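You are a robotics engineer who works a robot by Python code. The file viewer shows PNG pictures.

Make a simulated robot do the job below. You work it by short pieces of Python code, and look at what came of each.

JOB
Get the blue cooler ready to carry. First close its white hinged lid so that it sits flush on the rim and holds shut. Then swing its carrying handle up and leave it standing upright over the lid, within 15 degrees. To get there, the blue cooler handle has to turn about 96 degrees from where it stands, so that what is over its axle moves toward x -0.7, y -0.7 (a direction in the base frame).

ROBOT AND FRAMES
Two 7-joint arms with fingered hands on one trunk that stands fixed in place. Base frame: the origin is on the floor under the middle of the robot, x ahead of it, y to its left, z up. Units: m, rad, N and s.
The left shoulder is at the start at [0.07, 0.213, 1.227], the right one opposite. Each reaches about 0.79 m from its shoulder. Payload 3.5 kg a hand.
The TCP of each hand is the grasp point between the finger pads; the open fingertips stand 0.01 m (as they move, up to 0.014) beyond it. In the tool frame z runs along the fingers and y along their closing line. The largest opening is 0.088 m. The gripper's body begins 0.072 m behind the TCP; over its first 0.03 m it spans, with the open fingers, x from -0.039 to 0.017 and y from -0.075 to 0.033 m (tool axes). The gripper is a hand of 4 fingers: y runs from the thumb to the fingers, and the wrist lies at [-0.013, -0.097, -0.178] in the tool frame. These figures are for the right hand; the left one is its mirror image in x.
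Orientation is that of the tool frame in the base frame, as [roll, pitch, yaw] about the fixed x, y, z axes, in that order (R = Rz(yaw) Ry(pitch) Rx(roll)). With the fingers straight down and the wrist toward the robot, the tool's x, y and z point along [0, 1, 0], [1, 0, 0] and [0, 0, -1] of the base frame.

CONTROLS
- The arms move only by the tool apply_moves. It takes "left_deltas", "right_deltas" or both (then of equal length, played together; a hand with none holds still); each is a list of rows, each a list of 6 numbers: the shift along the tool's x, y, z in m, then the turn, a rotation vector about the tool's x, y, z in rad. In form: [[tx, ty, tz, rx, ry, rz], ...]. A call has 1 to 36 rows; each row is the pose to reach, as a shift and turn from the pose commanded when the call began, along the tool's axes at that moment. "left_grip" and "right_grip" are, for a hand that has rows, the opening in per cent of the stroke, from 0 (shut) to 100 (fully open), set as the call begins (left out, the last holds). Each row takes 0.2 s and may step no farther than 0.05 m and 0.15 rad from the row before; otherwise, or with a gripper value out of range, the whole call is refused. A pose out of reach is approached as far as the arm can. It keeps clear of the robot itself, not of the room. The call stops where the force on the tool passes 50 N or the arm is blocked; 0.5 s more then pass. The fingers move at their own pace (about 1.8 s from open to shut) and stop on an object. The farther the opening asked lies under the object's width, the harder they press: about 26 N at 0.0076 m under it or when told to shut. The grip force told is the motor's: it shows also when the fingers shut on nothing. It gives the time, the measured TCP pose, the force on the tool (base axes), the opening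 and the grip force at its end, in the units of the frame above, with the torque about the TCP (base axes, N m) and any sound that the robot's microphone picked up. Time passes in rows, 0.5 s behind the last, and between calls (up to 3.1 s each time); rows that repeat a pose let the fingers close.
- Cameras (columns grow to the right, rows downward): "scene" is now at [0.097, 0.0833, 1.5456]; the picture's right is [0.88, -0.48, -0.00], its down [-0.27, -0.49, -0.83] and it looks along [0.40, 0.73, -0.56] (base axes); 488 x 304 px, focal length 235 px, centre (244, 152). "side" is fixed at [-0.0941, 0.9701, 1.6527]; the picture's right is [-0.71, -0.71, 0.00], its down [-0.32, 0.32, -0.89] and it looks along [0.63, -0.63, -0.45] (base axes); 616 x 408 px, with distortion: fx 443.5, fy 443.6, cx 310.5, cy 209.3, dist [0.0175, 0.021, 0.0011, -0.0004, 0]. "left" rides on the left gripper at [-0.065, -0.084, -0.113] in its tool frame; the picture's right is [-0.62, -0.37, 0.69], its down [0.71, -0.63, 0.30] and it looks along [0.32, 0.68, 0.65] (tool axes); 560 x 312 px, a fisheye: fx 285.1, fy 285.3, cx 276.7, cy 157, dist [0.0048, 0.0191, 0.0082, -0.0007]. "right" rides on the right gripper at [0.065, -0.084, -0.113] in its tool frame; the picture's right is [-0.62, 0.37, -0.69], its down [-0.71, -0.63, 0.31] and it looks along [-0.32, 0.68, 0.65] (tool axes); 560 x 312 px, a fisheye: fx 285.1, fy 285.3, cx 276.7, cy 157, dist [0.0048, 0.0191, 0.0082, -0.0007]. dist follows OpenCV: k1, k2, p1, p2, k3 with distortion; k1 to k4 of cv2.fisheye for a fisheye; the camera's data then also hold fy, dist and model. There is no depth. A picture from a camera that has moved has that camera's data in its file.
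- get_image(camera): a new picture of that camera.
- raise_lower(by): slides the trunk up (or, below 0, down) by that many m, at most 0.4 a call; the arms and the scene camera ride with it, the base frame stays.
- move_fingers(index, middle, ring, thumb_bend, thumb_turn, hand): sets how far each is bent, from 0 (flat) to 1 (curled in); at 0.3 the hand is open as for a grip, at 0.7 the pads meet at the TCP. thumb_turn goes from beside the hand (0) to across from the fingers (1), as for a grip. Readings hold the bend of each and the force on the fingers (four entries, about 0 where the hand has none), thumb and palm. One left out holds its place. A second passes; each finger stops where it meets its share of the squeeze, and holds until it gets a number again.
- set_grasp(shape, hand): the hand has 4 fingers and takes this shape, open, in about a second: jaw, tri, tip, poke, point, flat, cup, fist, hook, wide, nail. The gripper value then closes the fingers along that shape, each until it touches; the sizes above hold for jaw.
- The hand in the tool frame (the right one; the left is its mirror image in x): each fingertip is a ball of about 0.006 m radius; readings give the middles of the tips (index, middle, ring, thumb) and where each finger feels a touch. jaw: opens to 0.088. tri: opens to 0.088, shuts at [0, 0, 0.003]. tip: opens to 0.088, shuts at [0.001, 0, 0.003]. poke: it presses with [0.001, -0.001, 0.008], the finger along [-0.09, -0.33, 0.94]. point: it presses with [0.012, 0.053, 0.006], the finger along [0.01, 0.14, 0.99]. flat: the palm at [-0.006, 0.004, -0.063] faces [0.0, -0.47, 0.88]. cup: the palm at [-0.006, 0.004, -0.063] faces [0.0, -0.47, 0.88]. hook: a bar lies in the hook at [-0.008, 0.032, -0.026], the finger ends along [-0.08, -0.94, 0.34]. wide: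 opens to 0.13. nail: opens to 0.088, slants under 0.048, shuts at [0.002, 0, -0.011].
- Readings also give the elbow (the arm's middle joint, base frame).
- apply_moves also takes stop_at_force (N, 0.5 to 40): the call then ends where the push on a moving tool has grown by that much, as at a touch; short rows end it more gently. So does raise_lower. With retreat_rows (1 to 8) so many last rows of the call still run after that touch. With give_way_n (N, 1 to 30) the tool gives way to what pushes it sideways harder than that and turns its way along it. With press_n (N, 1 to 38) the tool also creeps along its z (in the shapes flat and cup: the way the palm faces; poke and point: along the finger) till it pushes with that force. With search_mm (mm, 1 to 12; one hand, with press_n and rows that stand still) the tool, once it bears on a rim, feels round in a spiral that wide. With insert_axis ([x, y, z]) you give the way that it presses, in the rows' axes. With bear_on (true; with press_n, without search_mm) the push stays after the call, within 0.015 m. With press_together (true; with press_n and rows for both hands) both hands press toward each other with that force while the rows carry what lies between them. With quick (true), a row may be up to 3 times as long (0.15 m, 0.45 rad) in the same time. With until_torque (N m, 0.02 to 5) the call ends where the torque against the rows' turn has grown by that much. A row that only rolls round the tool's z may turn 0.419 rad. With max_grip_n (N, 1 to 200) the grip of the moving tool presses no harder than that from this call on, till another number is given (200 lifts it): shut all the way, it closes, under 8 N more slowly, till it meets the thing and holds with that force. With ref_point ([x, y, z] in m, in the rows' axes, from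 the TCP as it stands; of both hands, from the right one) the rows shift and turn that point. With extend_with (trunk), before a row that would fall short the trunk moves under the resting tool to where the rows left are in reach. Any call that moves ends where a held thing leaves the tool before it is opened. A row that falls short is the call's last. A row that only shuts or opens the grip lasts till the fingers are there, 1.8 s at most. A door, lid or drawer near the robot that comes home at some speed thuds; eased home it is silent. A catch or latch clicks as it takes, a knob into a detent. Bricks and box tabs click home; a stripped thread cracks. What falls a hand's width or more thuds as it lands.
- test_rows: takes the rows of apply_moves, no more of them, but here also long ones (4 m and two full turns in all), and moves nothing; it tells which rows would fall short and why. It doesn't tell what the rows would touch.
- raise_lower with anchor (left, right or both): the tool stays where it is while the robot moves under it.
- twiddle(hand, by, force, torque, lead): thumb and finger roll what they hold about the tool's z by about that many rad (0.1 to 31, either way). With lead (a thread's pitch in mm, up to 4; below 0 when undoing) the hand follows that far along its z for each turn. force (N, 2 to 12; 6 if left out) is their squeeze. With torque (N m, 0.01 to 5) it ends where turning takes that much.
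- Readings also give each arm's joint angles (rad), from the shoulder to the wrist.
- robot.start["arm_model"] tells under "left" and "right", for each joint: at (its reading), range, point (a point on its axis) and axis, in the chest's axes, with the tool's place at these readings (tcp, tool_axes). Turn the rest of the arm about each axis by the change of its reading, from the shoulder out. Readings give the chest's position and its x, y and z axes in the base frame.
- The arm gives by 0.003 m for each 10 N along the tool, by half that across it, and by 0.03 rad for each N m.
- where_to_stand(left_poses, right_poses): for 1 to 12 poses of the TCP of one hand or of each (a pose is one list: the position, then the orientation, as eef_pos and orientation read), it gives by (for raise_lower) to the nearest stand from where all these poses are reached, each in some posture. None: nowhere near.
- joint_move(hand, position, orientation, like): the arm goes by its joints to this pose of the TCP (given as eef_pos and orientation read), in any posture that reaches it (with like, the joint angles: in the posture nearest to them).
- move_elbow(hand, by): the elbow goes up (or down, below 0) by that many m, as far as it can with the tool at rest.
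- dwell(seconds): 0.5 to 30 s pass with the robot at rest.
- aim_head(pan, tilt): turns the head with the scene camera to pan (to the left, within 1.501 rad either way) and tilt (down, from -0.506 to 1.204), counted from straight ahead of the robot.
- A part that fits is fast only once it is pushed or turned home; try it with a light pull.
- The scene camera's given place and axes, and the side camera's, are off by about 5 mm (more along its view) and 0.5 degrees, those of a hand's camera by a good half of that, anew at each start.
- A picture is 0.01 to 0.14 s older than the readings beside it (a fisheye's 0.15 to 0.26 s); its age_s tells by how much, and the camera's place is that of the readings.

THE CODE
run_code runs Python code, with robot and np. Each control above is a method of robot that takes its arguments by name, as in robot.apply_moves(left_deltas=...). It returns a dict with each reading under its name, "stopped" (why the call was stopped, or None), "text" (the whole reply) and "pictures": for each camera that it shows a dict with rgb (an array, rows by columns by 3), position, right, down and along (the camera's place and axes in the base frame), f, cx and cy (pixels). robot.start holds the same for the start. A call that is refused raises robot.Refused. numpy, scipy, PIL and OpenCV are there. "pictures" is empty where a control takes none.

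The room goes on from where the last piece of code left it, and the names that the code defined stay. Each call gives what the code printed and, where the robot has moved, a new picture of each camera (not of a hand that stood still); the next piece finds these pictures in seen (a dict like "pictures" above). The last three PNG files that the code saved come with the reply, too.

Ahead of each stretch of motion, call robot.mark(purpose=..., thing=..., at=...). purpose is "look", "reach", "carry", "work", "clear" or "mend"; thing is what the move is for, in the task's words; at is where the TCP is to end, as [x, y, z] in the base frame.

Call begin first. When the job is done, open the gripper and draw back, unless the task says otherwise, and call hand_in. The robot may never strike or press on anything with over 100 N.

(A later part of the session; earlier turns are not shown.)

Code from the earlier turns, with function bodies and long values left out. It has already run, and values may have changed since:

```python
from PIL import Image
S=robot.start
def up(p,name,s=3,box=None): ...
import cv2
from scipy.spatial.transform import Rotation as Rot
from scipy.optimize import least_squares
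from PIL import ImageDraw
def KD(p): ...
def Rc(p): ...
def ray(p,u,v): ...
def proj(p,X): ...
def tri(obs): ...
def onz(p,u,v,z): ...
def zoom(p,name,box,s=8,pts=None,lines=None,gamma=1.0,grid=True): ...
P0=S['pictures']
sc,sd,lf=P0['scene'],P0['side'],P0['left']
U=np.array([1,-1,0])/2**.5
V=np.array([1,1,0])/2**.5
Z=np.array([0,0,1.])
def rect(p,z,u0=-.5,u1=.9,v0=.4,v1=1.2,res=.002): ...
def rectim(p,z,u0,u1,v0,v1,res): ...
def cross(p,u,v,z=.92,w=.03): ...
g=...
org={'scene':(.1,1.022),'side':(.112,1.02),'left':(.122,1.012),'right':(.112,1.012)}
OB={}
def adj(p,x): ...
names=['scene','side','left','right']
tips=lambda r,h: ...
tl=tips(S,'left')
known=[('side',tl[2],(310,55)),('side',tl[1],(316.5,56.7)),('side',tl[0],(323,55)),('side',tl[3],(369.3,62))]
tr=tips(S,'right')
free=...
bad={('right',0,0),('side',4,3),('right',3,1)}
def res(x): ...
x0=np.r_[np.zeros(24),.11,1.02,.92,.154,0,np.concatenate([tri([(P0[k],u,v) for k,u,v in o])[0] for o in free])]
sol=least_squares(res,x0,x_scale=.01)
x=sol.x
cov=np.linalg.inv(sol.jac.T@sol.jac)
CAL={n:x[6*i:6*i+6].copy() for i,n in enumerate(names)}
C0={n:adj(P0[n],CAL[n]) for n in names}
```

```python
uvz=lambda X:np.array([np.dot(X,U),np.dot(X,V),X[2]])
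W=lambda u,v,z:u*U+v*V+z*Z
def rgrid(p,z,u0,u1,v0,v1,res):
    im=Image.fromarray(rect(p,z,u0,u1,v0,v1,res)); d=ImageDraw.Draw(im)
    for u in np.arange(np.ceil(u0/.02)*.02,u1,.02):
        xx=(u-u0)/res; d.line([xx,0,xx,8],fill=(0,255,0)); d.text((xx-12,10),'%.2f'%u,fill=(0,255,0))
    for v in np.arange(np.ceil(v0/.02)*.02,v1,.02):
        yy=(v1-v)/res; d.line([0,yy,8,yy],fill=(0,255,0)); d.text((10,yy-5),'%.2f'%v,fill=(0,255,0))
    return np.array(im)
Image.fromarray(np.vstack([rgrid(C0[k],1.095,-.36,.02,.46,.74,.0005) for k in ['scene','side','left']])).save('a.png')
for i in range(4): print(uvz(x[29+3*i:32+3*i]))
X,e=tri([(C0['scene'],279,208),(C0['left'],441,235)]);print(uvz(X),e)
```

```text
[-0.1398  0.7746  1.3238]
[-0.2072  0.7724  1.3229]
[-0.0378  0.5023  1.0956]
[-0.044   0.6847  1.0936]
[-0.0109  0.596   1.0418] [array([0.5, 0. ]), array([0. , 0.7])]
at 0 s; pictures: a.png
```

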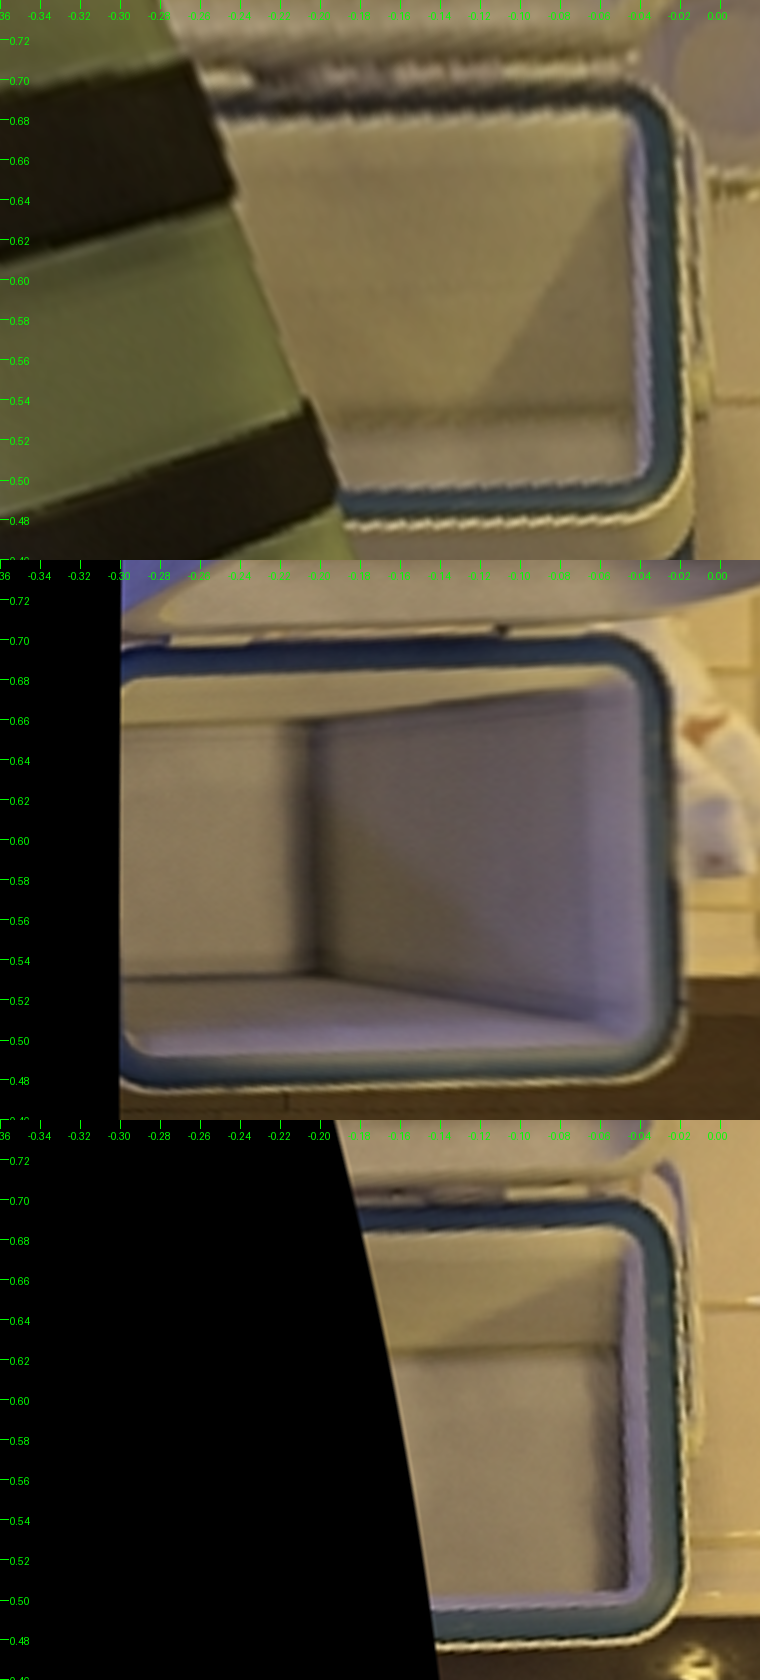

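```python
yaw=np.radians(1.5)
A=np.cos(yaw)*U+np.sin(yaw)*V; B=-np.sin(yaw)*U+np.cos(yaw)*V
O=W(-0.169,0.5895,0)
CW=lambda a,b,z:O+a*A+b*B+z*Z
abz=lambda X:np.array([np.dot(X-O,A),np.dot(X-O,B),X[2]])
def rr(ha,hb,r,n=6):
    P=[]
    for cx,cy,t0 in [(ha-r,hb-r,0),(-ha+r,hb-r,90),(-ha+r,-hb+r,180),(ha-r,-hb+r,270)]:
        for t in np.radians(np.linspace(t0,t0+90,n)): P.append((cx+r*np.cos(t),cy+r*np.sin(t)))
    P.append(P[0]); P=np.array(P)
    Q=[P[i]+(P[i+1]-P[i])*f for i in range(len(P)-1) for f in (0,.25,.5,.75)]
    return np.array(Q+[P[0]])
HB,HZ=0.114,1.095
def lidpt(a,s,t,th): # s from hinge to front, t outwards
    th=np.radians(th); return CW(a,HB-s*np.cos(th)+t*np.sin(th),HZ+s*np.sin(th)+t*np.cos(th))
def model(th,T=.04,ha=.151,hb=.112):
    L=[[CW(a,b,1.095) for a,b in rr(ha,hb,.03)]]
    L.append([lidpt(a,HB-b,0.001,th) for a,b in rr(ha,hb,.03)])
    L.append([lidpt(a,HB-b,T,th) for a,b in rr(ha,hb,.03)])
    L.append([CW(a,b,.9155) for a,b in rr(ha-.005,hb-.005,.03)])
    return L
for i in range(2): print(abz(x[29+3*i:32+3*i]))
M=model(104)
zoom(C0['scene'],'a.png',(195,75,325,275),6,gamma=.7,lines=M)
zoom(C0['side'],'b.png',(150,190,420,408),5,gamma=.7,lines=M)
zoom(C0['left'],'c.png',(260,200,510,312),6,gamma=.7,lines=M)
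for q in [(441,235),(420,233.5),(400,233.5),(385,234.5),(379,238)]:
    print(q,[abz(onz(C0['left'],*q,z)) for z in (1.03,1.05)])
```

```text
[0.0341 0.1843 1.3238]
[-0.0334  0.1839  1.3229]
(441, 235) [array([0.1604, 0.0052, 1.03  ]), array([0.1593, 0.0008, 1.05  ])]
(420, 233.5) [array([0.1621, 0.0535, 1.03  ]), array([0.1608, 0.0476, 1.05  ])]
(400, 233.5) [array([0.16  , 0.1015, 1.03  ]), array([0.1589, 0.0941, 1.05  ])]
(385, 234.5) [array([0.1557, 0.1389, 1.03  ]), array([0.1547, 0.1303, 1.05  ])]
(379, 238) [array([0.1466, 0.1534, 1.03  ]), array([0.1459, 0.1444, 1.05  ])]
at 0 s; pictures: a.png, b.png, c.png
```

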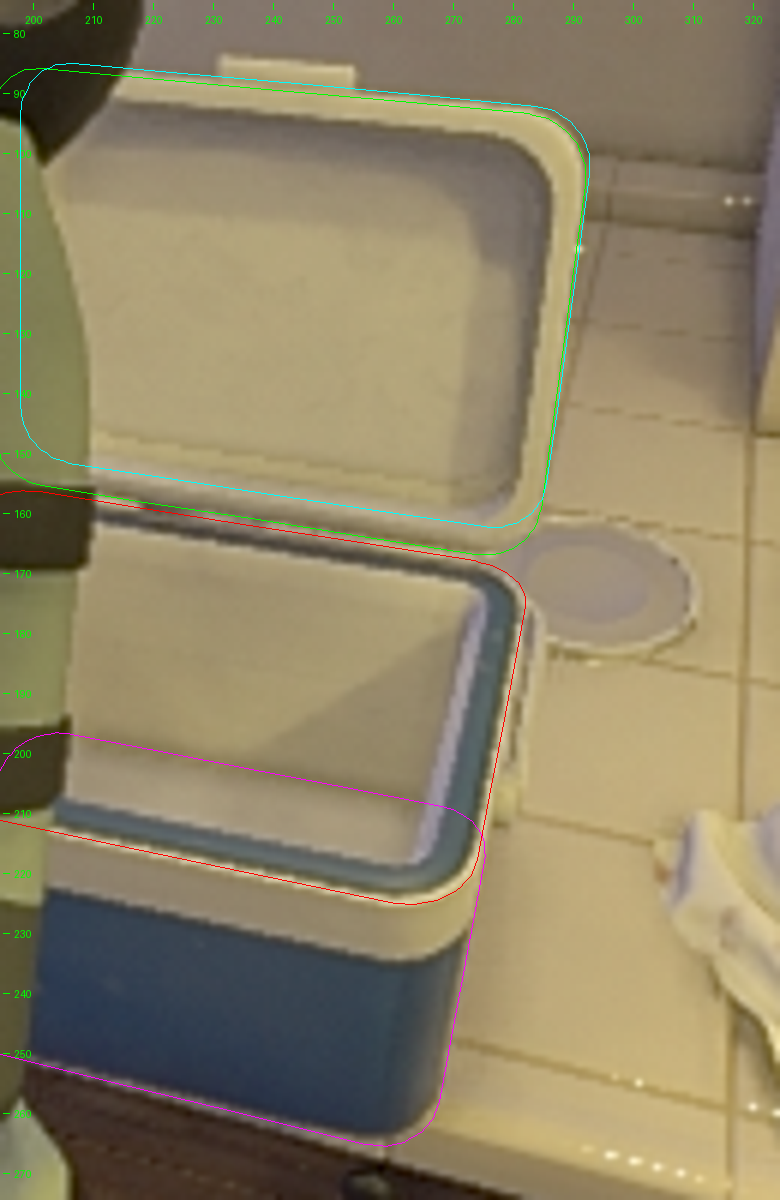

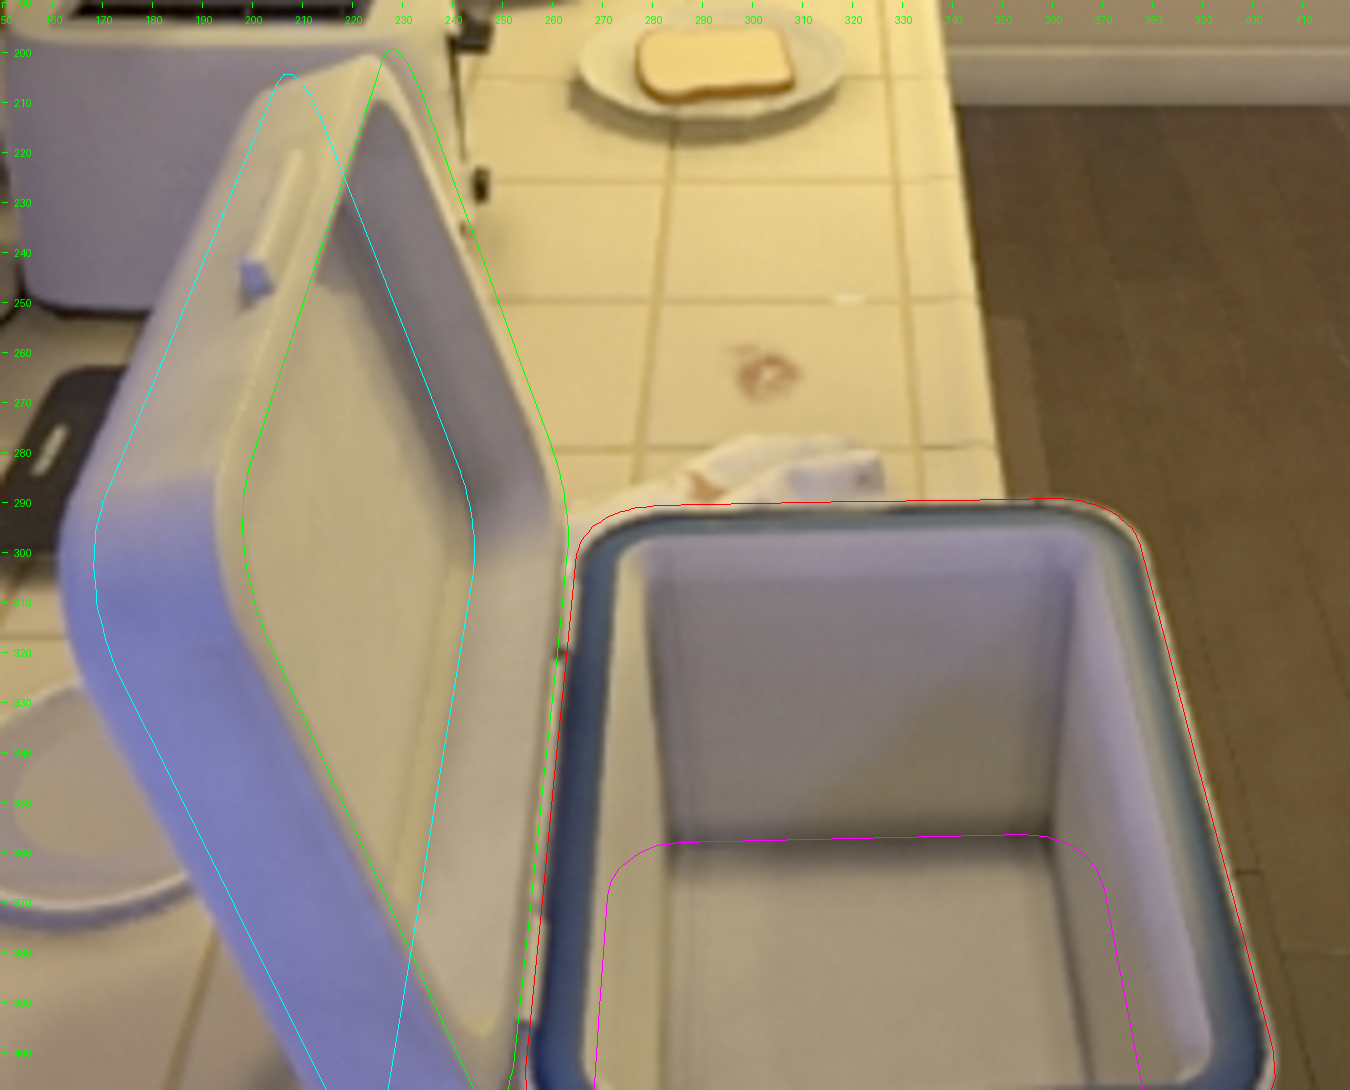

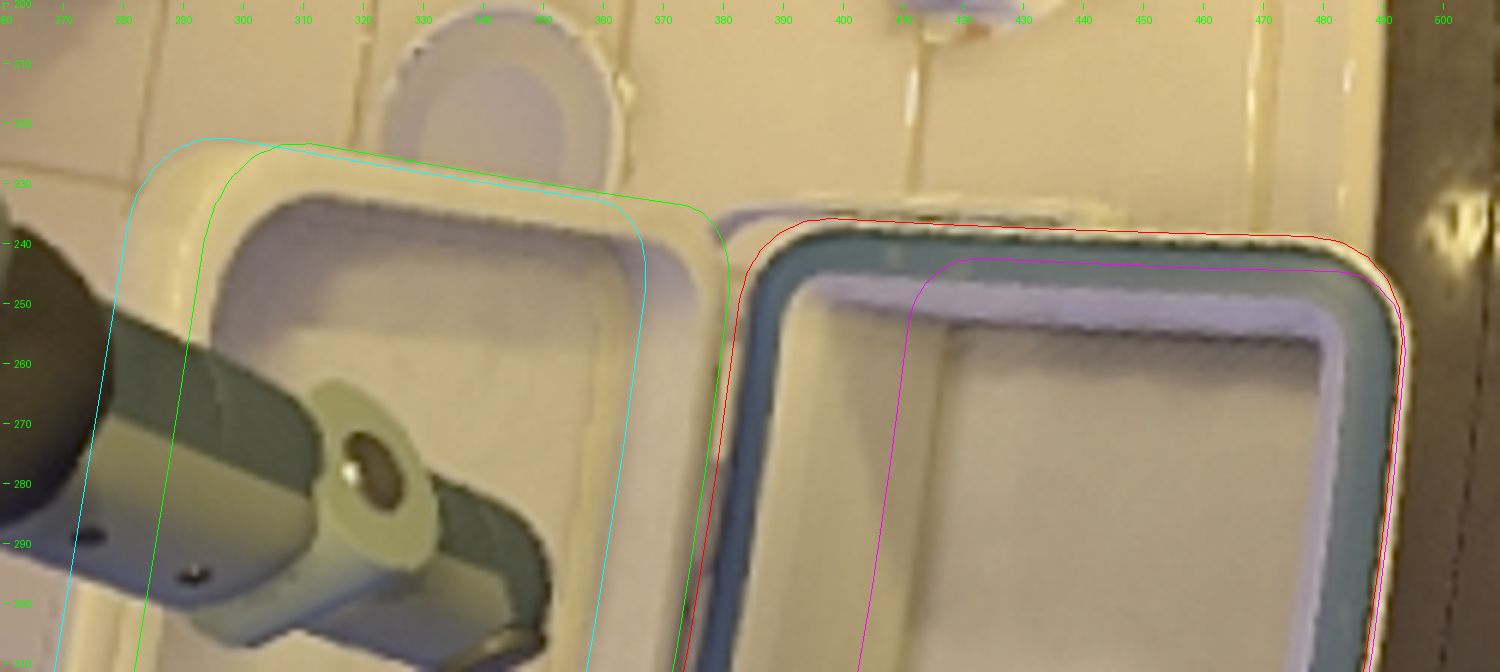

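```python
HB=0.116
AM=S['arm_model']['left']; lim=np.array(AM['range'])
chest=np.array(S['chest position']); CR=np.array(S['chest axes']).T
def fk(q,dz=0):
    R=np.eye(3); t=np.zeros(3); pts=[]
    for i in range(7):
        p=np.array(AM['point'][i]); ax=np.array(AM['axis'][i]); ax/=np.linalg.norm(ax)
        pts.append(R@p+t)
        Ri=Rot.from_rotvec(ax*(q[i]-AM['at'][i])).as_matrix()
        t=R@(p-Ri@p)+t; R=R@Ri
    c=chest+dz*Z
    return c+CR@(R@np.array(AM['tcp'])+t), CR@R@np.array(AM['tool_axes']).T, c+np.array(pts)@CR.T
def ik(p,R,q0,dz=0,w=.002):
    def f(q):
        a,b,_=fk(q,dz); return np.r_[a-p,.2*Rot.from_matrix(b@R.T).as_rotvec(),w*(q-q0)]
    s=least_squares(f,np.clip(q0,lim[:,0]+.021,lim[:,1]-.021),bounds=(lim[:,0]+.02,lim[:,1]-.02))
    return s.x,np.linalg.norm(s.fun[:6])
R0=np.array([-A,B,-Z]).T
def ori(phi,psi=0,roll=0):
    # pitch phi (0 fingers down, 90 forward), heading psi to the right, roll about heading
    return Rot.from_rotvec(-Z*np.radians(psi)).as_matrix()@Rot.from_rotvec(B*np.radians(roll)).as_matrix()@Rot.from_rotvec(A*np.radians(phi)).as_matrix()@R0
def pose(r,h='left'): return np.array(r[h+'_eef_pos']),Rot.from_euler('xyz',r[h+'_orientation']).as_matrix()
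def rows(cur,poses):
    p0,Rr=cur
    return [list(np.r_[Rr.T@(p-p0),Rot.from_matrix(Rr.T@R).as_rotvec()]) for p,R in poses]
q=np.array(S['left_joint angles']); print(fk(q)[0],fk(q)[2][3], ori(90)[:,2],B)
for th,phi,psi,a in [(105,5,10,-.02),(90,12,12,-.02),(70,25,18,-.02),(50,35,26,-.02),(30,45,36,-.02),(15,50,45,-.02),(5,50,48,-.02)]:
    p=lidpt(a,.205,.021,th); q,e=ik(p,ori(phi,psi),q); P=fk(q)[2]
    print(th,np.round(q,2),round(e,4),'elbow',np.round(P[3],2),'wrist',np.round(P[5],2),np.round(np.linalg.norm(P[5]-P[1]),3))
    print(robot.test_rows(left_deltas=rows(pose(S),[(p,ori(phi,psi))]))['text'])
```

```text
[0.3753 0.4136 1.552 ] [0.1633 0.3353 1.4795] [ 0.6884  0.7254 -0.    ] [0.6884 0.7254 0.    ]
105 [ 2.54  0.91 -1.33  0.05 -1.35 -0.73  0.94] 0.0009 elbow [0.17 0.46 1.35] wrist [0.32 0.63 1.46] 0.538
every row is in reach
left fingertips at the last pose, as now bent (base frame): [[0.454, 0.711, 1.291], [0.447, 0.723, 1.29], [0.438, 0.734, 1.293], [0.372, 0.656, 1.283]]
90 [ 2.66  0.94 -1.19  0.05 -1.45 -0.9   0.9 ] 0.0386 elbow [0.15 0.47 1.36] wrist [0.28 0.63 1.48] 0.532
left hand would fall short: row 1 (row 1: joint 1, 5 at its end (1 is at the shoulder); short by 0.227 m and 0.419 rad; another posture of the arm reaches the last pose; with extend_with the robot looks for a place from which the rows are in reach)
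left fingertips at the last pose, as now bent (base frame): [[0.418, 0.671, 1.309], [0.412, 0.683, 1.308], [0.403, 0.695, 1.311], [0.336, 0.62, 1.289]]
70 [ 2.76  1.09 -0.45  0.05 -1.45 -1.52  0.65] 0.1028 elbow [0.14 0.48 1.33] wrist [0.22 0.65 1.49] 0.532
left hand would fall short: row 1 (row 1: joint 1, 6 at its end (1 is at the shoulder); short by 0.25 m and 0.524 rad; another posture of the arm reaches the last pose; with extend_with the robot looks for a place from which the rows are in reach)
left fingertips at the last pose, as now bent (base frame): [[0.369, 0.613, 1.315], [0.363, 0.626, 1.314], [0.356, 0.638, 1.317], [0.287, 0.575, 1.273]]
50 [ 2.9   1.28  0.15  0.17 -1.45 -1.99  0.42] 0.1539 elbow [0.12 0.49 1.3 ] wrist [0.15 0.7  1.44] 0.534
left hand would fall short: row 1 (row 1: joint 1, 6 at its end (1 is at the shoulder); short by 0.29 m and 0.628 rad; another posture of the arm reaches the last pose; with extend_with the robot looks for a place from which the rows are in reach)
left fingertips at the last pose, as now bent (base frame): [[0.322, 0.559, 1.293], [0.319, 0.572, 1.292], [0.312, 0.585, 1.295], [0.244, 0.535, 1.237]]
30 [ 0.32  2.55  1.23  2.22 -1.45 -0.19 -1.3 ] 0.0318 elbow [-0.01  0.4   1.44] wrist [0.06 0.51 1.23] 0.299
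left hand would fall short: row 1 (row 1: joint 1, 6 at its end (1 is at the shoulder); short by 0.339 m and 0.716 rad; another posture of the arm reaches the last pose; with extend_with the robot looks for a place from which the rows are in reach)
left fingertips at the last pose, as now bent (base frame): [[0.283, 0.513, 1.249], [0.282, 0.527, 1.249], [0.277, 0.541, 1.252], [0.212, 0.505, 1.18]]
15 [ 0.44  2.51  1.09  2.25 -1.45 -0.38 -1.44] 0.0 elbow [-0.04  0.41  1.42] wrist [0.03 0.5  1.21] 0.293
left hand would fall short: row 1 (row 1: joint 1, 6 at its end (1 is at the shoulder); short by 0.386 m and 0.803 rad; another posture of the arm reaches the last pose; with extend_with the robot looks for a place from which the rows are in reach)
left fingertips at the last pose, as now bent (base frame): [[0.262, 0.489, 1.205], [0.263, 0.503, 1.205], [0.261, 0.517, 1.207], [0.198, 0.492, 1.13]]
5 [ 0.51  2.4   1.    2.22 -1.45 -0.45 -1.53] 0.0 elbow [-0.04  0.43  1.39] wrist [0.03 0.51 1.17] 0.301
left hand would fall short: row 1 (row 1: joint 1, 6 at its end (1 is at the shoulder); short by 0.418 m and 0.803 rad; another posture of the arm reaches the last pose; with extend_with the robot looks for a place from which the rows are in reach)
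left fingertips at the last pose, as now bent (base frame): [[0.255, 0.48, 1.17], [0.257, 0.494, 1.171], [0.255, 0.508, 1.173], [0.191, 0.487, 1.095]]
at 0 s; pictures: scene, side
```

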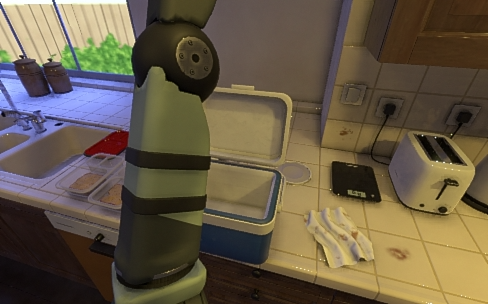

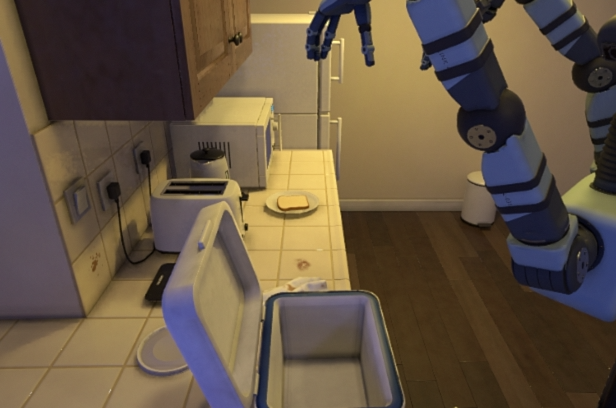

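```python
AXs=np.array(AM['axis']); AXs/=np.linalg.norm(AXs,axis=1)[:,None]; PTs=np.array(AM['point']); AT=np.array(AM['at'])
Ks=[np.array([[0,-a[2],a[1]],[a[2],0,-a[0]],[-a[1],a[0],0]]) for a in AXs]; K2=[k@k for k in Ks]
TA=np.array(AM['tool_axes']).T; TP=np.array(AM['tcp'])
def fkj(q,dz=0):
    R=CR.copy(); t=chest+dz*Z; pts=np.zeros((7,3)); axs=np.zeros((7,3))
    for i in range(7):
        pts[i]=R@PTs[i]+t; axs[i]=R@AXs[i]; d=q[i]-AT[i]
        Ri=np.eye(3)+np.sin(d)*Ks[i]+(1-np.cos(d))*K2[i]
        t=R@(PTs[i]-Ri@PTs[i])+t; R=R@Ri
    p=R@TP+t
    return p,R@TA,pts,np.vstack([np.cross(axs,p-pts).T,.2*axs.T])
def ik2(p,R,q,dz=0,it=60,m=.03,center=0.):
    q=np.clip(q,lim[:,0]+m,lim[:,1]-m); mid=lim.mean(1); half=(lim[:,1]-lim[:,0])/2
    for k in range(it):
        a,b,_,J=fkj(q,dz); e=np.r_[p-a,.2*cv2.Rodrigues(R@b.T)[0].ravel()]
        if np.linalg.norm(e)<2e-4 and (center==0 or k>it*.7): break
        act=np.ones(7)
        for _ in range(3):
            Ja=J*act; Ji=Ja.T@np.linalg.inv(Ja@Ja.T+2e-4*np.eye(6)); dq=Ji@e
            if center and k<it*.7: dq+=act*((np.eye(7)-np.linalg.pinv(Ja)@Ja)@(-center*((q-mid)/half)**5))
            out=((q<=lim[:,0]+m+1e-6)&(dq<0))|((q>=lim[:,1]-m-1e-6)&(dq>0))
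            if not out.any(): break
            act[out]=0
        dq*=min(1,.4/(np.abs(dq).max()+1e-9)); q=np.clip(q+dq,lim[:,0]+m,lim[:,1]-m)
    a,b,_,J=fkj(q,dz); e=np.r_[p-a,.2*cv2.Rodrigues(R@b.T)[0].ravel()]
    return q,np.linalg.norm(e)
rng=np.random.default_rng(0)
marg=lambda q:np.minimum(q-lim[:,0],lim[:,1]-q).min()
def sols(p,R,dz=0,n=25):
    out=[];best=9
    for _ in range(n):
        q,e=ik2(p,R,rng.uniform(lim[:,0],lim[:,1]),dz,center=.3); best=min(best,e)
        if e<.002 and all(np.abs(q-o).max()>.7 for o in out): out.append(q)
    return sorted(out,key=lambda q:-marg(q)),best
def show(n,p,R,dz=0):
    o,b=sols(p,R,dz); print(n,'best',round(b,3))
    for q in o[:5]: print('   ',np.round(q,2),'m',round(marg(q),2),'elb',np.round(fkj(q,dz)[2][3],2))
for th,phi,psi,a in [(105,15,10,-.02),(70,30,18,-.02),(30,45,36,-.02),(5,50,48,-.02)]:
    show(th,lidpt(a,.205,.021,th),ori(phi,psi))
for phi in (-25,-35):
  for a in (0,.08):
    show(('h',phi,a),CW(a,.155,1.035),ori(phi,0))
```

```text
105 best 0.0
    [ 2.57  0.42 -1.51  1.12 -1.02 -0.22  0.35] m 0.39 elb [0.21 0.36 1.44]
    [ 1.54  0.86 -2.43  1.03  1.21  1.84 -2.63] m 0.14 elb [0.25 0.45 1.24]
    [ 2.82  1.28  1.12  0.9   1.44  0.34 -1.58] m 0.03 elb [0.12 0.49 1.33]
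    [-0.02  2.54  2.41  1.29  0.12 -0.51 -0.51] m 0.03 elb [0.1  0.4  1.46]
    [-0.32  1.86 -2.02  0.9   1.44  0.34 -1.58] m 0.03 elb [0.12 0.49 1.33]
70 best 0.0
    [ 2.79  0.16 -1.7   1.89 -1.24  0.09 -0.28] m 0.18 elb [0.17 0.29 1.5 ]
    [ 1.57  1.94  2.54  1.86  1.41  0.17 -1.24] m 0.03 elb [-0.02  0.49  1.25]
30 best 0.0
    [-0.82  0.64 -1.1   2.32  1.21 -0.21 -1.53] m 0.2 elb [-0.1   0.41  1.09]
    [ 2.25  2.54  2.03  2.32  1.13 -0.22 -1.52] m 0.03 elb [-0.12  0.4   1.09]
5 best 0.0
    [-0.75  0.34 -1.32  2.24  1.13 -0.51 -1.95] m 0.28 elb [-0.12  0.34  1.03]
    [ 0.72  2.51  1.03  2.23 -1.19 -0.5  -1.56] m 0.06 elb [-0.09  0.41  1.38]
('h', -25, 0) best 0.0
    [ 2.14  0.71 -1.    0.87 -0.85 -0.75  0.53] m 0.61 elb [0.25 0.42 1.33]
    [ 2.37  0.77 -0.62  1.05 -0.04 -0.86 -0.11] m 0.59 elb [0.23 0.43 1.35]
    [ 2.32  0.98  0.07  0.83  0.93 -0.73 -0.87] m 0.53 elb [0.21 0.46 1.32]
    [-0.94  2.43  2.22  0.94 -0.69 -0.79  0.39] m 0.13 elb [0.25 0.42 1.34]
    [ 1.05  0.87 -2.36  0.71  1.11  1.89 -2.37] m 0.12 elb [0.23 0.45 1.16]
('h', -25, 0.08) best 0.0
    [ 2.1   0.55 -0.93  0.93 -0.81 -0.74  0.64] m 0.65 elb [0.28 0.39 1.33]
    [ 2.32  0.69 -0.36  1.07  0.23 -0.83 -0.15] m 0.65 elb [0.25 0.41 1.36]
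    [ 2.21  0.87  0.25  0.85  0.99 -0.67 -0.75] m 0.48 elb [0.24 0.43 1.32]
    [ 1.08  0.71 -2.43  0.79  1.09  1.94 -2.26] m 0.07 elb [0.27 0.42 1.15]
    [ 1.82  0.75 -1.29  0.21 -1.44 -0.44  1.36] m 0.03 elb [0.26 0.43 1.27]
('h', -35, 0) best 0.0
    [ 2.07  0.88 -0.56  0.59 -0.47 -1.23  0.27] m 0.55 elb [0.23 0.45 1.29]
    [ 2.05  0.86 -0.21  0.57  0.49 -1.23 -0.53] m 0.54 elb [0.25 0.44 1.29]
('h', -35, 0.08) best 0.0
    [ 2.05  0.73 -0.5   0.67 -0.44 -1.19  0.37] m 0.63 elb [0.27 0.42 1.3 ]
    [ 2.01  0.74 -0.1   0.61  0.57 -1.2  -0.45] m 0.57 elb [0.28 0.41 1.29]
at 0 s; pictures: none, as the robot has not moved
```

```python
ths=[105,95,85,75,65,55,45,35,25,15,5]
def follow(poses,q,dz=0):
    Q=[];E=[]
    for p,R in poses:
        q,e=ik2(p,R,q,dz,it=24,center=.15); Q.append(q);E.append(e)
    return np.array(Q),np.array(E)
qs=np.array([2.57,0.42,-1.51,1.12,-1.02,-0.22,0.35])
out=[]
for a in (-.11,0,.11):
  for psi1 in (-60,-30,0,30,60):
    for phi1 in (30,40,50):
        P=[(lidpt(a,.205,.021,th),ori(np.interp(th,[5,105],[phi1,0]),np.interp(th,[5,105],[psi1,psi1*.2]))) for th in ths]
        q0,_=ik2(*P[0],qs,center=.3)
        Q,E=follow(P,q0)
        print(a,psi1,phi1,'err',round(E.max(),3),'m',round(min(marg(q) for q in Q),2),'step',round(np.abs(np.diff(Q,axis=0)).max(),2),np.round(Q[-1],2),np.round(fkj(Q[-1])[2][3],2))
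```

```text
-0.11 -60 30 err 0.025 m 0.03 step 0.78 [ 1.04  0.05 -2.4   2.48 -1.44  0.13  1.23] [0.33 0.25 1.1 ]
-0.11 -60 40 err 0.032 m 0.03 step 0.68 [ 0.72  0.04 -2.51  2.48 -1.44  0.12  1.53] [0.28 0.24 1.02]
-0.11 -60 50 err 0.038 m 0.03 step 0.76 [ 0.45 -0.06 -2.54  2.48 -1.28  0.07  1.84] [0.22 0.21 0.97]
-0.11 -30 30 err 0.055 m 0.03 step 0.46 [ 2.05  0.3  -2.04  2.48 -1.44  0.49 -0.07] [0.31 0.33 1.36]
-0.11 -30 40 err 0.075 m 0.03 step 0.45 [ 2.2   0.4  -1.92  2.48 -1.44  0.73 -0.29] [0.27 0.35 1.39]
-0.11 -30 50 err 0.087 m 0.03 step 0.67 [ 2.94  0.68 -1.73  2.48 -1.44  1.1  -1.16] [0.11 0.42 1.43]
-0.11 0 30 err 0.018 m 0.03 step 0.36 [ 2.94  0.49 -2.12  2.48 -1.44  0.2  -1.09] [0.11 0.37 1.47]
-0.11 0 40 err 0.046 m 0.03 step 0.41 [ 2.94  0.49 -2.07  2.48 -1.44  0.29 -1.1 ] [0.11 0.37 1.47]
-0.11 0 50 err 0.075 m 0.03 step 0.46 [ 2.94  0.49 -2.01  2.48 -1.44  0.39 -1.1 ] [0.11 0.37 1.47]
-0.11 30 30 err 0.047 m 0.03 step 0.39 [ 2.94  0.51 -2.05  2.25 -1.44 -0.13 -1.15] [0.11 0.38 1.47]
-0.11 30 40 err 0.076 m 0.03 step 0.42 [ 2.94  0.5  -2.02  2.3  -1.44 -0.05 -1.16] [0.11 0.38 1.47]
-0.11 30 50 err 0.106 m 0.03 step 0.45 [ 2.94  0.49 -1.99  2.33 -1.44  0.03 -1.17] [0.11 0.38 1.47]
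-0.11 60 30 err 0.081 m 0.03 step 0.44 [ 2.94  0.58 -1.92  2.   -1.44 -0.45 -1.26] [0.11 0.4  1.46]
-0.11 60 40 err 0.11 m 0.03 step 0.46 [ 2.94  0.59 -1.89  2.04 -1.44 -0.39 -1.27] [0.11 0.4  1.45]
-0.11 60 50 err 0.139 m 0.03 step 0.49 [ 2.94  0.6  -1.87  2.07 -1.44 -0.33 -1.27] [0.11 0.4  1.45]
0 -60 30 err 0.021 m 0.03 step 0.33 [ 1.05 -0.37 -2.54  2.48 -1.28 -0.2   1.42] [0.32 0.12 1.11]
0 -60 40 err 0.037 m 0.03 step 0.35 [ 0.9  -0.37 -2.54  2.48 -1.19 -0.14  1.54] [0.3  0.12 1.07]
0 -60 50 err 0.051 m 0.03 step 0.37 [ 0.71 -0.37 -2.54  2.48 -1.07 -0.09  1.7 ] [0.27 0.12 1.03]
0 -30 30 err 0.07 m 0.03 step 0.39 [ 1.34 -0.37 -2.35  2.48 -1.27  0.08  0.94] [0.35 0.12 1.18]
0 -30 40 err 0.082 m 0.03 step 0.48 [ 0.94 -0.37 -2.54  2.48 -1.23  0.14  1.31] [0.31 0.12 1.08]
0 -30 50 err 0.088 m 0.03 step 0.72 [ 0.46 -0.37 -2.54  2.48 -0.9   0.23  1.92] [0.21 0.12 0.98]
0 0 30 err 0.07 m 0.03 step 0.32 [ 2.63  0.3  -1.86  2.48 -1.44  0.2  -0.77] [0.2  0.33 1.47]
0 0 40 err 0.084 m 0.03 step 0.37 [ 2.94  0.5  -1.84  2.48 -1.44  0.26 -1.12] [0.11 0.38 1.47]
0 0 50 err 0.101 m 0.03 step 0.38 [ 2.94  0.51 -1.77  2.48 -1.44  0.39 -1.16] [0.11 0.38 1.47]
0 30 30 err 0.021 m 0.03 step 0.31 [ 2.94  0.44 -1.89  2.48 -1.44 -0.08 -1.28] [0.11 0.36 1.48]
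0 30 40 err 0.05 m 0.03 step 0.34 [ 2.94  0.45 -1.84  2.48 -1.44 -0.01 -1.28] [0.11 0.37 1.48]
0 30 50 err 0.081 m 0.03 step 0.37 [ 2.94  0.46 -1.78  2.48 -1.44  0.07 -1.29] [0.11 0.37 1.47]
0 60 30 err 0.037 m 0.03 step 0.29 [ 2.94  0.52 -1.76  2.23 -1.44 -0.4  -1.33] [0.11 0.38 1.47]
0 60 40 err 0.067 m 0.03 step 0.32 [ 2.94  0.55 -1.72  2.25 -1.44 -0.33 -1.37] [0.11 0.39 1.46]
0 60 50 err 0.097 m 0.03 step 0.34 [ 2.94  0.58 -1.68  2.26 -1.44 -0.27 -1.39] [0.11 0.4  1.45]
0.11 -60 30 err 0.082 m 0.03 step 0.51 [ 1.15 -0.37 -2.54  2.1  -1.44 -0.39  1.72] [0.34 0.12 1.13]
0.11 -60 40 err 0.093 m 0.03 step 0.63 [ 1.08 -0.37 -2.54  1.91 -1.44 -0.54  1.96] [0.33 0.12 1.12]
0.11 -60 50 err 0.102 m 0.03 step 0.63 [ 0.99 -0.37 -2.54  1.71 -1.44 -0.75  2.25] [0.32 0.12 1.09]
0.11 -30 30 err 0.085 m 0.03 step 0.39 [ 1.14 -0.37 -2.54  2.48 -1.44  0.21  1.1 ] [0.33 0.12 1.13]
0.11 -30 40 err 0.097 m 0.03 step 0.52 [ 1.12 -0.37 -2.54  2.48 -1.44  0.27  1.1 ] [0.33 0.12 1.13]
0.11 -30 50 err 0.117 m 0.03 step 0.62 [ 1.03 -0.37 -2.54  2.48 -1.35  0.37  1.2 ] [0.32 0.12 1.1 ]
0.11 0 30 err 0.085 m 0.03 step 0.42 [ 1.95 -0.37 -1.92  2.48 -1.44  0.28  0.15] [0.33 0.13 1.34]
0.11 0 40 err 0.107 m 0.03 step 0.5 [ 1.86 -0.37 -1.93  2.48 -1.44  0.46  0.19] [0.34 0.13 1.32]
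0.11 0 50 err 0.121 m 0.03 step 0.97 [ 0.99 -0.37 -2.54  2.48 -1.44  0.73  1.02] [0.32 0.12 1.09]
0.11 30 30 err 0.055 m 0.03 step 0.31 [ 2.73  0.3  -1.53  2.48 -1.44  0.09 -1.06] [0.18 0.33 1.48]
0.11 30 40 err 0.063 m 0.03 step 0.37 [ 2.94  0.57 -1.51  2.48 -1.44  0.11 -1.37] [0.12 0.4  1.45]
0.11 30 50 err 0.077 m 0.03 step 0.36 [ 2.94  0.63 -1.43  2.48 -1.44  0.21 -1.45] [0.12 0.41 1.44]
0.11 60 30 err 0.0 m 0.04 step 0.29 [ 2.93  0.47 -1.53  2.44 -1.41 -0.23 -1.43] [0.12 0.37 1.47]
0.11 60 40 err 0.022 m 0.03 step 0.32 [ 2.94  0.57 -1.5   2.44 -1.44 -0.18 -1.51] [0.12 0.4  1.45]
0.11 60 50 err 0.05 m 0.03 step 0.35 [ 2.94  0.67 -1.43  2.42 -1.44 -0.13 -1.56] [0.12 0.42 1.44]
at 0 s; pictures: none, as the robot has not moved
```

```python
from scipy.optimize import minimize
TH=np.array([0.0008,-0.045,0.002])
def opt(a,dz,q0,m=.1,psimax=55):
    def c(q):
        p,R,_,_=fkj(q,dz); return abz(p+R@TH)-[a,-.106,1.10]
    def hd(q):
        R=fkj(q,dz)[1]; z=R[:,2]; return np.arctan2(z@A,z@B)
    r=minimize(lambda q:-(fkj(q,dz)[1][:,2]@B)-fkj(q,dz)[1][2,1],q0,bounds=list(zip(lim[:,0]+m,lim[:,1]-m)),constraints=[{'type':'eq','fun':c},{'type':'ineq','fun':lambda q:np.radians(psimax)-abs(hd(q))},{'type':'ineq','fun':lambda q:.3-abs(fkj(q,dz)[1][2,0])}],method='SLSQP')
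    p,R,P,_=fkj(r.x,dz)
    print(a,dz,r.success,np.round(r.x,2),'y elev',round(np.degrees(np.arcsin(R[2,1]))),'x elev',round(np.degrees(np.arcsin(R[2,0]))),'head',round(np.degrees(hd(r.x))),'elb',np.round(P[3],2))
for dz in (0,.05):
  for a in (-.12,-.06,0,.06,.12):
    opt(a,dz,np.array([2.7,.4,-1.8,2.3,-1.3,0,-1.]))
print('elbow down')
for dz in (0,-.15):
  for a in (-.12,0,.12):
    opt(a,dz,np.array([-.75,.34,-1.32,2.24,1.13,-.51,-1.95]))
```

```text
-0.12 0 True [ 2.87  0.53 -2.05  2.41 -1.37  0.28 -0.76] y elev 21 x elev -11 head 16 elb [0.12 0.38 1.46]
-0.06 0 True [ 2.87  0.45 -1.89  2.41 -1.37 -0.04 -1.25] y elev 18 x elev 4 head 17 elb [0.13 0.36 1.47]
0 0 True [ 2.87  0.41 -1.71  2.41 -1.37 -0.35 -1.77] y elev 15 x elev 17 head 23 elb [0.14 0.36 1.48]
0.06 0 True [ 2.87  0.41 -1.53  2.41 -1.37 -0.41 -1.82] y elev 19 x elev 17 head 43 elb [0.14 0.36 1.48]
0.12 0 True [ 2.82  0.4  -1.32  2.41 -1.37 -0.36 -1.81] y elev 23 x elev 17 head 55 elb [0.16 0.35 1.47]
-0.12 0.05 True [ 2.87  0.7  -1.97  2.41 -1.37  0.44 -0.83] y elev 20 x elev -12 head 16 elb [0.11 0.42 1.48]
-0.06 0.05 True [ 2.87  0.62 -1.82  2.41 -1.37 -0.08 -1.81] y elev 14 x elev 17 head 2 elb [0.12 0.41 1.49]
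0 0.05 True [ 2.87  0.63 -1.68  2.41 -1.37 -0.26 -1.95] y elev 18 x elev 17 head 27 elb [0.13 0.41 1.49]
0.06 0.05 True [ 2.87  0.68 -1.52  2.41 -1.37 -0.32 -2.02] y elev 26 x elev 17 head 46 elb [0.13 0.42 1.48]
0.12 0.05 True [ 2.7   0.58 -1.25  2.41 -1.37 -0.26 -1.99] y elev 24 x elev 17 head 55 elb [0.18 0.4  1.48]
elbow down
code13:11: RuntimeWarning: invalid value encountered in arcsin
  print(a,dz,r.success,np.round(r.x,2),'y elev',round(np.degrees(np.arcsin(R[2,1]))),'x elev',round(np.degrees(np.arcsin(R[2,0]))),'head',round(np.degrees(hd(r.x))),'elb',np.round(P[3],2))
Traceback (most recent call last):
  File "code13", line 18, in <module>
    opt(a,dz,np.array([-.75,.34,-1.32,2.24,1.13,-.51,-1.95]))
    ~~~^^^^^^^^^^^^^^^^^^^^^^^^^^^^^^^^^^^^^^^^^^^^^^^^^^^^^^
  File "code13", line 11, in opt
    print(a,dz,r.success,np.round(r.x,2),'y elev',round(np.degrees(np.arcsin(R[2,1]))),'x elev',round(np.degrees(np.arcsin(R[2,0]))),'head',round(np.degrees(hd(r.x))),'elb',np.round(P[3],2))
                                                  ~~~~~^^^^^^^^^^^^^^^^^^^^^^^^^^^^^^^
ValueError: cannot convert float NaN to integer
at 0 s; pictures: none, as the robot has not moved
```

```python
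import time
TK=[105,80,55,30,5]
def lidax(th):
    t=np.radians(th); return -np.cos(t)*B+np.sin(t)*Z, np.sin(t)*B+np.cos(t)*Z
def traj(a,s,inw,dz,q0,mm=35):
    def f(x):
        Q=x.reshape(-1,7); r=[]
        for th,q in zip(TK,Q):
            p,R,P,_=fkj(q,dz); e1,e2=lidax(th); n=inw[0]*A-inw[1]*e1
            r+=list((p-lidpt(a,s,.021,th))*100)
            r.append(10*max(0,np.arccos(np.clip(R[:,1]@e2,-1,1))-np.radians(mm)))
            zp=R[:,2]-(R[:,2]@e2)*e2; zp/=np.linalg.norm(zp)
            r.append(10*max(0,np.arccos(np.clip(zp@n,-1,1))-np.radians(45)))
            r+=list(3*np.maximum(0,.25-np.minimum(q-lim[:,0],lim[:,1]-q)))
        return np.r_[r,.3*np.diff(Q,axis=0).ravel()]
    so=least_squares(f,np.tile(q0,len(TK)),max_nfev=25)
    return so.cost,so.x.reshape(-1,7)
seeds={'up':[2.5,.4,-1.5,1.5,-.8,0,0.],'down':[0,.5,0,1.8,0,0,-1.5],'out':[-.5,.9,-1,1.9,.8,0,-1.5],'down2':[.5,.3,.3,1.6,0,0,1.5]}
t0=time.time();RES={}
for nm,(a,s,inw) in dict(front=(0,.205,(0,1)),frontL=(-.13,.205,(.7,.7)),frontR=(.13,.205,(-.7,.7)),left=(-.13,.16,(1,0)),right=(.13,.16,(-1,0))).items():
    for k,q0 in seeds.items():
        c,Q=traj(a,s,inw,0,np.array(q0,float)); RES[nm,k]=Q
        print(nm,k,round(c,2),'m',round(min(marg(q) for q in Q),2),np.round(Q[0],2),np.round(Q[-1],2))
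print(time.time()-t0)
```

```text
front up 2.54 m -0.4 [ 2.25  0.22 -1.74  1.11 -1.09 -0.18 -0.11] [ 2.38  0.19 -1.04  2.92 -0.9   1.85 -0.53]
front down 63.17 m -2.25 [ 1.67  1.    2.59  0.87 -0.43 -4.26 -2.92] [ 0.17 -0.17 -1.21  2.19  1.23 -0.56 -2.02]
front out 0.1 m 0.21 [-0.9   1.51 -1.28  1.25  1.25  0.27 -1.04] [-0.59 -0.07 -1.73  2.28  0.54 -0.59 -1.95]
front down2 83.93 m -2.33 [ 1.64  0.83 -2.28  0.92  0.06 -4.34  2.69] [ 1.14  0.36 -0.95  1.83 -0.92 -2.92  0.37]
frontL up 4.31 m -0.37 [ 2.72  0.53 -1.54  1.15 -0.81 -0.21  0.28] [ 3.34  0.69 -2.32  2.52 -1.66  0.22 -1.55]
frontL down 13.02 m -0.85 [ 2.3   1.2  -0.73  0.02  2.31 -2.66 -1.13] [ 0.51 -0.05 -0.8   2.26  1.2  -0.26 -2.27]
frontL out 0.03 m 0.25 [-0.59  1.26 -1.39  0.99  1.09 -0.07 -0.95] [-0.52  0.24 -1.19  1.86  1.22 -0.61 -1.65]
frontL down2 36.54 m -1.45 [ 1.04  1.43 -3.09  0.69 -2.16 -3.46  2.67] [ 3.17  1.24 -1.53  1.05  0.76 -2.67  2.56]
frontR up 3.22 m -0.39 [ 2.38 -0.03 -1.29  1.33 -0.64 -0.27  0.14] [ 2.44 -0.05 -0.7   2.91 -0.5   1.81 -0.19]
frontR down 66.54 m -2.16 [ 1.81  0.74  2.16  0.66 -0.84 -4.17 -3.03] [ 1.86 -0.33 -0.93  1.48 -1.23 -2.04 -2.66]
frontR out 29.18 m -1.97 [-3.12  0.89 -0.    1.52  0.73  0.03 -0.83] [-0.73  1.09 -2.39  2.91  0.59  1.76 -1.43]
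frontR down2 18.15 m -1.55 [ 2.26  0.48 -0.96  0.27 -0.88 -1.38  1.46] [ 1.15 -0.6  -1.64  1.54  0.78 -1.8   1.31]
left up 6.69 m -0.41 [ 2.74  0.73 -1.67  1.14 -1.12  0.03  0.88] [ 3.35  0.99 -2.27  1.77 -1.87 -0.05 -0.93]
left down 23.14 m -1.06 [ 1.86  1.33  0.34 -0.05  2.17 -2.46 -0.6 ] [ 2.55  1.77  0.33  0.36  0.37 -2.45 -1.46]
left out 0.02 m 0.29 [-0.77  1.25 -1.47  0.8   1.   -0.54 -1.13] [-0.72  0.56 -1.5   1.35  1.17 -1.06 -1.78]
left down2 67.43 m -2.29 [ 1.5   1.03 -1.55  0.86 -1.09 -4.29  2.95] [ 2.86  1.38 -1.09  0.62  0.65 -2.71  2.92]
right up 6.68 m -0.46 [ 2.17 -0.15 -1.43  1.41 -0.7  -0.23 -0.09] [ 2.25  0.2  -0.31  2.51 -1.27  2.43 -1.7 ]
right down 95.56 m -2.23 [ 1.35  1.26 -1.3   4.74  0.13 -1.16 -0.87] [ 1.18 -0.83 -1.21  1.93  0.83 -0.97 -3.91]
right out 83.98 m -2.65 [ 1.94  0.92 -2.35  4.97  0.03  4.65  0.31] [ 0.31  0.32 -2.85  2.56  1.52  2.34 -1.82]
right down2 7.13 m -0.56 [ 1.83  0.53 -0.45 -0.2  -2.02 -2.28  2.24] [ 1.7  -0.31 -1.27  1.26 -1.22 -1.85  2.71]
29.09680199623108
at 0 s; pictures: none, as the robot has not moved
```

```python
def angs(R):
    # elevation of tool y, heading of tool z, elevation of tool x
    return np.round(np.degrees([np.arcsin(np.clip(R[2,1],-1,1)),np.arctan2(R[:,2]@A,R[:,2]@B),np.arcsin(np.clip(R[2,0],-1,1))]))
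for nm,(a,s,inw) in dict(frontL=(-.125,.20,(.7,.7)),left=(-.128,.175,(1,0)),fl2=(-.09,.205,(.2,1))).items():
  for dz in (0,-.06):
    c,Q=traj(a,s,inw,dz,np.array([2.4,1.9,1.7,1.2,1.0,-.3,-1.2]),mm=30); RES[nm,dz]=Q
    print(nm,dz,round(c,2))
    for th,q in zip(TK,Q):
        p,R,P,_=fkj(q,dz); e1,e2=lidax(th); Lm=np.array([A,-e1,e2])
        print('  ',th,np.round(q,2),'y',np.round(Lm@R[:,1],2),'z',np.round(Lm@R[:,2],2),'elb',np.round(P[3],2),'wr',np.round(abz(P[5]),2))
```

```text
frontL 0 0.05
   105 [ 1.88  1.76  2.03  0.66  0.98 -0.65 -0.97] y [-0.27 -0.42  0.87] z [0.95 0.01 0.3 ] elb [0.04 0.51 1.23] wr [-0.27  0.05  1.27]
   80 [ 1.92  1.94  1.98  0.85  1.02 -0.97 -1.28] y [-0.04 -0.39  0.92] z [0.98 0.17 0.11] elb [-0.01  0.5   1.21] wr [-0.3   0.    1.26]
   55 [ 1.92  2.11  1.89  1.03  1.07 -1.27 -1.58] y [ 0.15 -0.26  0.95] z [ 0.97  0.21 -0.1 ] elb [-0.05  0.48  1.19] wr [-0.32 -0.04  1.23]
   30 [ 1.85  2.26  1.71  1.17  1.1  -1.53 -1.9 ] y [0.27 0.01 0.96] z [ 0.96  0.12 -0.27] elb [-0.09  0.46  1.18] wr [-0.32 -0.08  1.18]
   5 [ 1.75  2.33  1.44  1.22  1.07 -1.66 -2.24] y [0.35 0.36 0.87] z [ 0.93  0.01 -0.38] elb [-0.11  0.45  1.19] wr [-0.33 -0.11  1.11]
frontL -0.06 0.07
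   105 [ 2.06  1.7   2.32  0.79  1.22 -0.   -0.88] y [-0.44 -0.25  0.86] z [0.89 0.   0.45] elb [0.05 0.51 1.18] wr [-0.24  0.02  1.29]
   80 [ 2.06  1.9   2.24  0.99  1.22 -0.5  -1.15] y [-0.17 -0.29  0.94] z [0.96 0.18 0.23] elb [-0.01  0.5   1.15] wr [-0.28 -0.02  1.27]
   55 [ 2.03  2.09  2.14  1.12  1.22 -0.94 -1.44] y [ 0.06 -0.2   0.98] z [ 0.97  0.24 -0.01] elb [-0.05  0.48  1.13] wr [-0.31 -0.06  1.23]
   30 [ 1.93  2.26  1.97  1.22  1.22 -1.32 -1.77] y [0.23 0.02 0.97] z [ 0.96  0.18 -0.23] elb [-0.09  0.46  1.12] wr [-0.32 -0.09  1.18]
   5 [ 1.76  2.34  1.69  1.25  1.22 -1.58 -2.14] y [0.33 0.37 0.87] z [ 0.93  0.01 -0.36] elb [-0.11  0.44  1.13] wr [-0.32 -0.11  1.11]
left 0 0.04
   105 [ 2.43  1.92  1.63  0.9   0.93 -0.49 -0.88] y [-0.34 -0.37  0.87] z [ 0.94 -0.12  0.31] elb [0.02 0.5  1.17] wr [-0.26  0.03  1.23]
   80 [ 2.4   2.08  1.72  1.05  0.98 -0.74 -1.1 ] y [-0.19 -0.29  0.94] z [ 0.98 -0.    0.2 ] elb [-0.01  0.48  1.14] wr [-0.28 -0.01  1.21]
   55 [ 2.31  2.21  1.74  1.14  1.04 -1.05 -1.36] y [-0.05 -0.13  0.99] z [1.   0.07 0.06] elb [-0.05  0.47  1.13] wr [-0.3  -0.05  1.18]
   30 [ 2.18  2.31  1.62  1.16  1.07 -1.36 -1.66] y [0.07 0.14 0.99] z [ 1.    0.04 -0.07] elb [-0.08  0.45  1.13] wr [-0.31 -0.07  1.13]
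   5 [ 2.03  2.33  1.37  1.12  1.04 -1.62 -1.97] y [0.14 0.48 0.87] z [ 0.99 -0.02 -0.15] elb [-0.09  0.45  1.14] wr [-0.32 -0.09  1.07]
left -0.06 0.03
   105 [ 2.44  1.81  1.65  0.72  0.89 -0.7  -0.8 ] y [-0.28 -0.42  0.87] z [ 0.94 -0.29  0.16] elb [0.04 0.51 1.14] wr [-0.27  0.05  1.19]
   80 [ 2.44  1.95  1.71  0.89  0.92 -0.94 -0.99] y [-0.17 -0.34  0.92] z [ 0.97 -0.22  0.1 ] elb [0.01 0.5  1.11] wr [-0.28  0.02  1.17]
   55 [ 2.41  2.09  1.72  1.02  0.96 -1.2  -1.18] y [-0.07 -0.19  0.98] z [ 0.98 -0.2   0.04] elb [-0.01  0.48  1.08] wr [-0.29 -0.01  1.14]
   30 [ 2.34  2.22  1.63  1.11  0.99 -1.46 -1.38] y [-0.    0.09  1.  ] z [ 0.97 -0.22  0.02] elb [-0.04  0.46  1.06] wr [-0.3  -0.04  1.09]
   5 [ 2.24  2.32  1.45  1.14  0.97 -1.66 -1.57] y [0.03 0.5  0.87] z [ 0.97 -0.21  0.09] elb [-0.07  0.45  1.05] wr [-0.3  -0.07  1.03]
fl2 0 0.52
   105 [ 1.96  1.65  2.33  0.89  1.33  0.21 -1.15] y [-0.34 -0.4   0.85] z [0.73 0.46 0.51] elb [0.06 0.51 1.24] wr [-0.19  0.03  1.36]
   80 [ 2.05  1.98  2.15  1.33  1.22 -0.25 -1.37] y [ 0.01 -0.41  0.91] z [0.73 0.63 0.27] elb [-0.02  0.49  1.2 ] wr [-0.23 -0.04  1.34]
   55 [ 2.08  2.21  2.09  1.51  1.22 -0.63 -1.64] y [ 0.29 -0.24  0.93] z [ 0.75  0.66 -0.06] elb [-0.07  0.46  1.16] wr [-0.26 -0.09  1.3 ]
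   30 [ 1.99  2.37  1.93  1.52  1.23 -1.05 -2.08] y [ 0.49 -0.11  0.86] z [ 0.78  0.5  -0.38] elb [-0.11  0.44  1.16] wr [-0.28 -0.11  1.24]
   5 [ 2.12  2.56  1.65  1.56  1.24 -1.25 -2.77] y [ 0.48 -0.15  0.86] z [ 0.79  0.49 -0.36] elb [-0.13  0.4   1.11] wr [-0.28 -0.15  1.12]
fl2 -0.06 0.45
   105 [ 2.61  1.16  2.32  0.27  1.26  1.17 -1.82] y [-0.33 -0.37  0.87] z [0.41 0.77 0.49] elb [0.12 0.47 1.29] wr [-0.14  0.05  1.42]
   80 [ 2.23  1.91  2.18  1.32  1.24 -0.15 -1.31] y [-0.1  -0.49  0.87] z [0.78 0.5  0.37] elb [-0.    0.5   1.13] wr [-0.23 -0.05  1.31]
   55 [ 2.23  2.13  2.16  1.48  1.22 -0.59 -1.63] y [ 0.2  -0.41  0.89] z [0.8  0.59 0.09] elb [-0.05  0.47  1.1 ] wr [-0.26 -0.1   1.26]
   30 [ 2.16  2.33  2.04  1.54  1.22 -1.01 -2.03] y [ 0.39 -0.3   0.87] z [ 0.83  0.53 -0.2 ] elb [-0.09  0.44  1.08] wr [-0.28 -0.12  1.21]
   5 [ 2.17  2.52  1.85  1.62  1.26 -1.18 -2.56] y [ 0.48 -0.16  0.86] z [ 0.79  0.5  -0.35] elb [-0.12  0.41  1.05] wr [-0.28 -0.15  1.12]
at 0 s; pictures: none, as the robot has not moved
```

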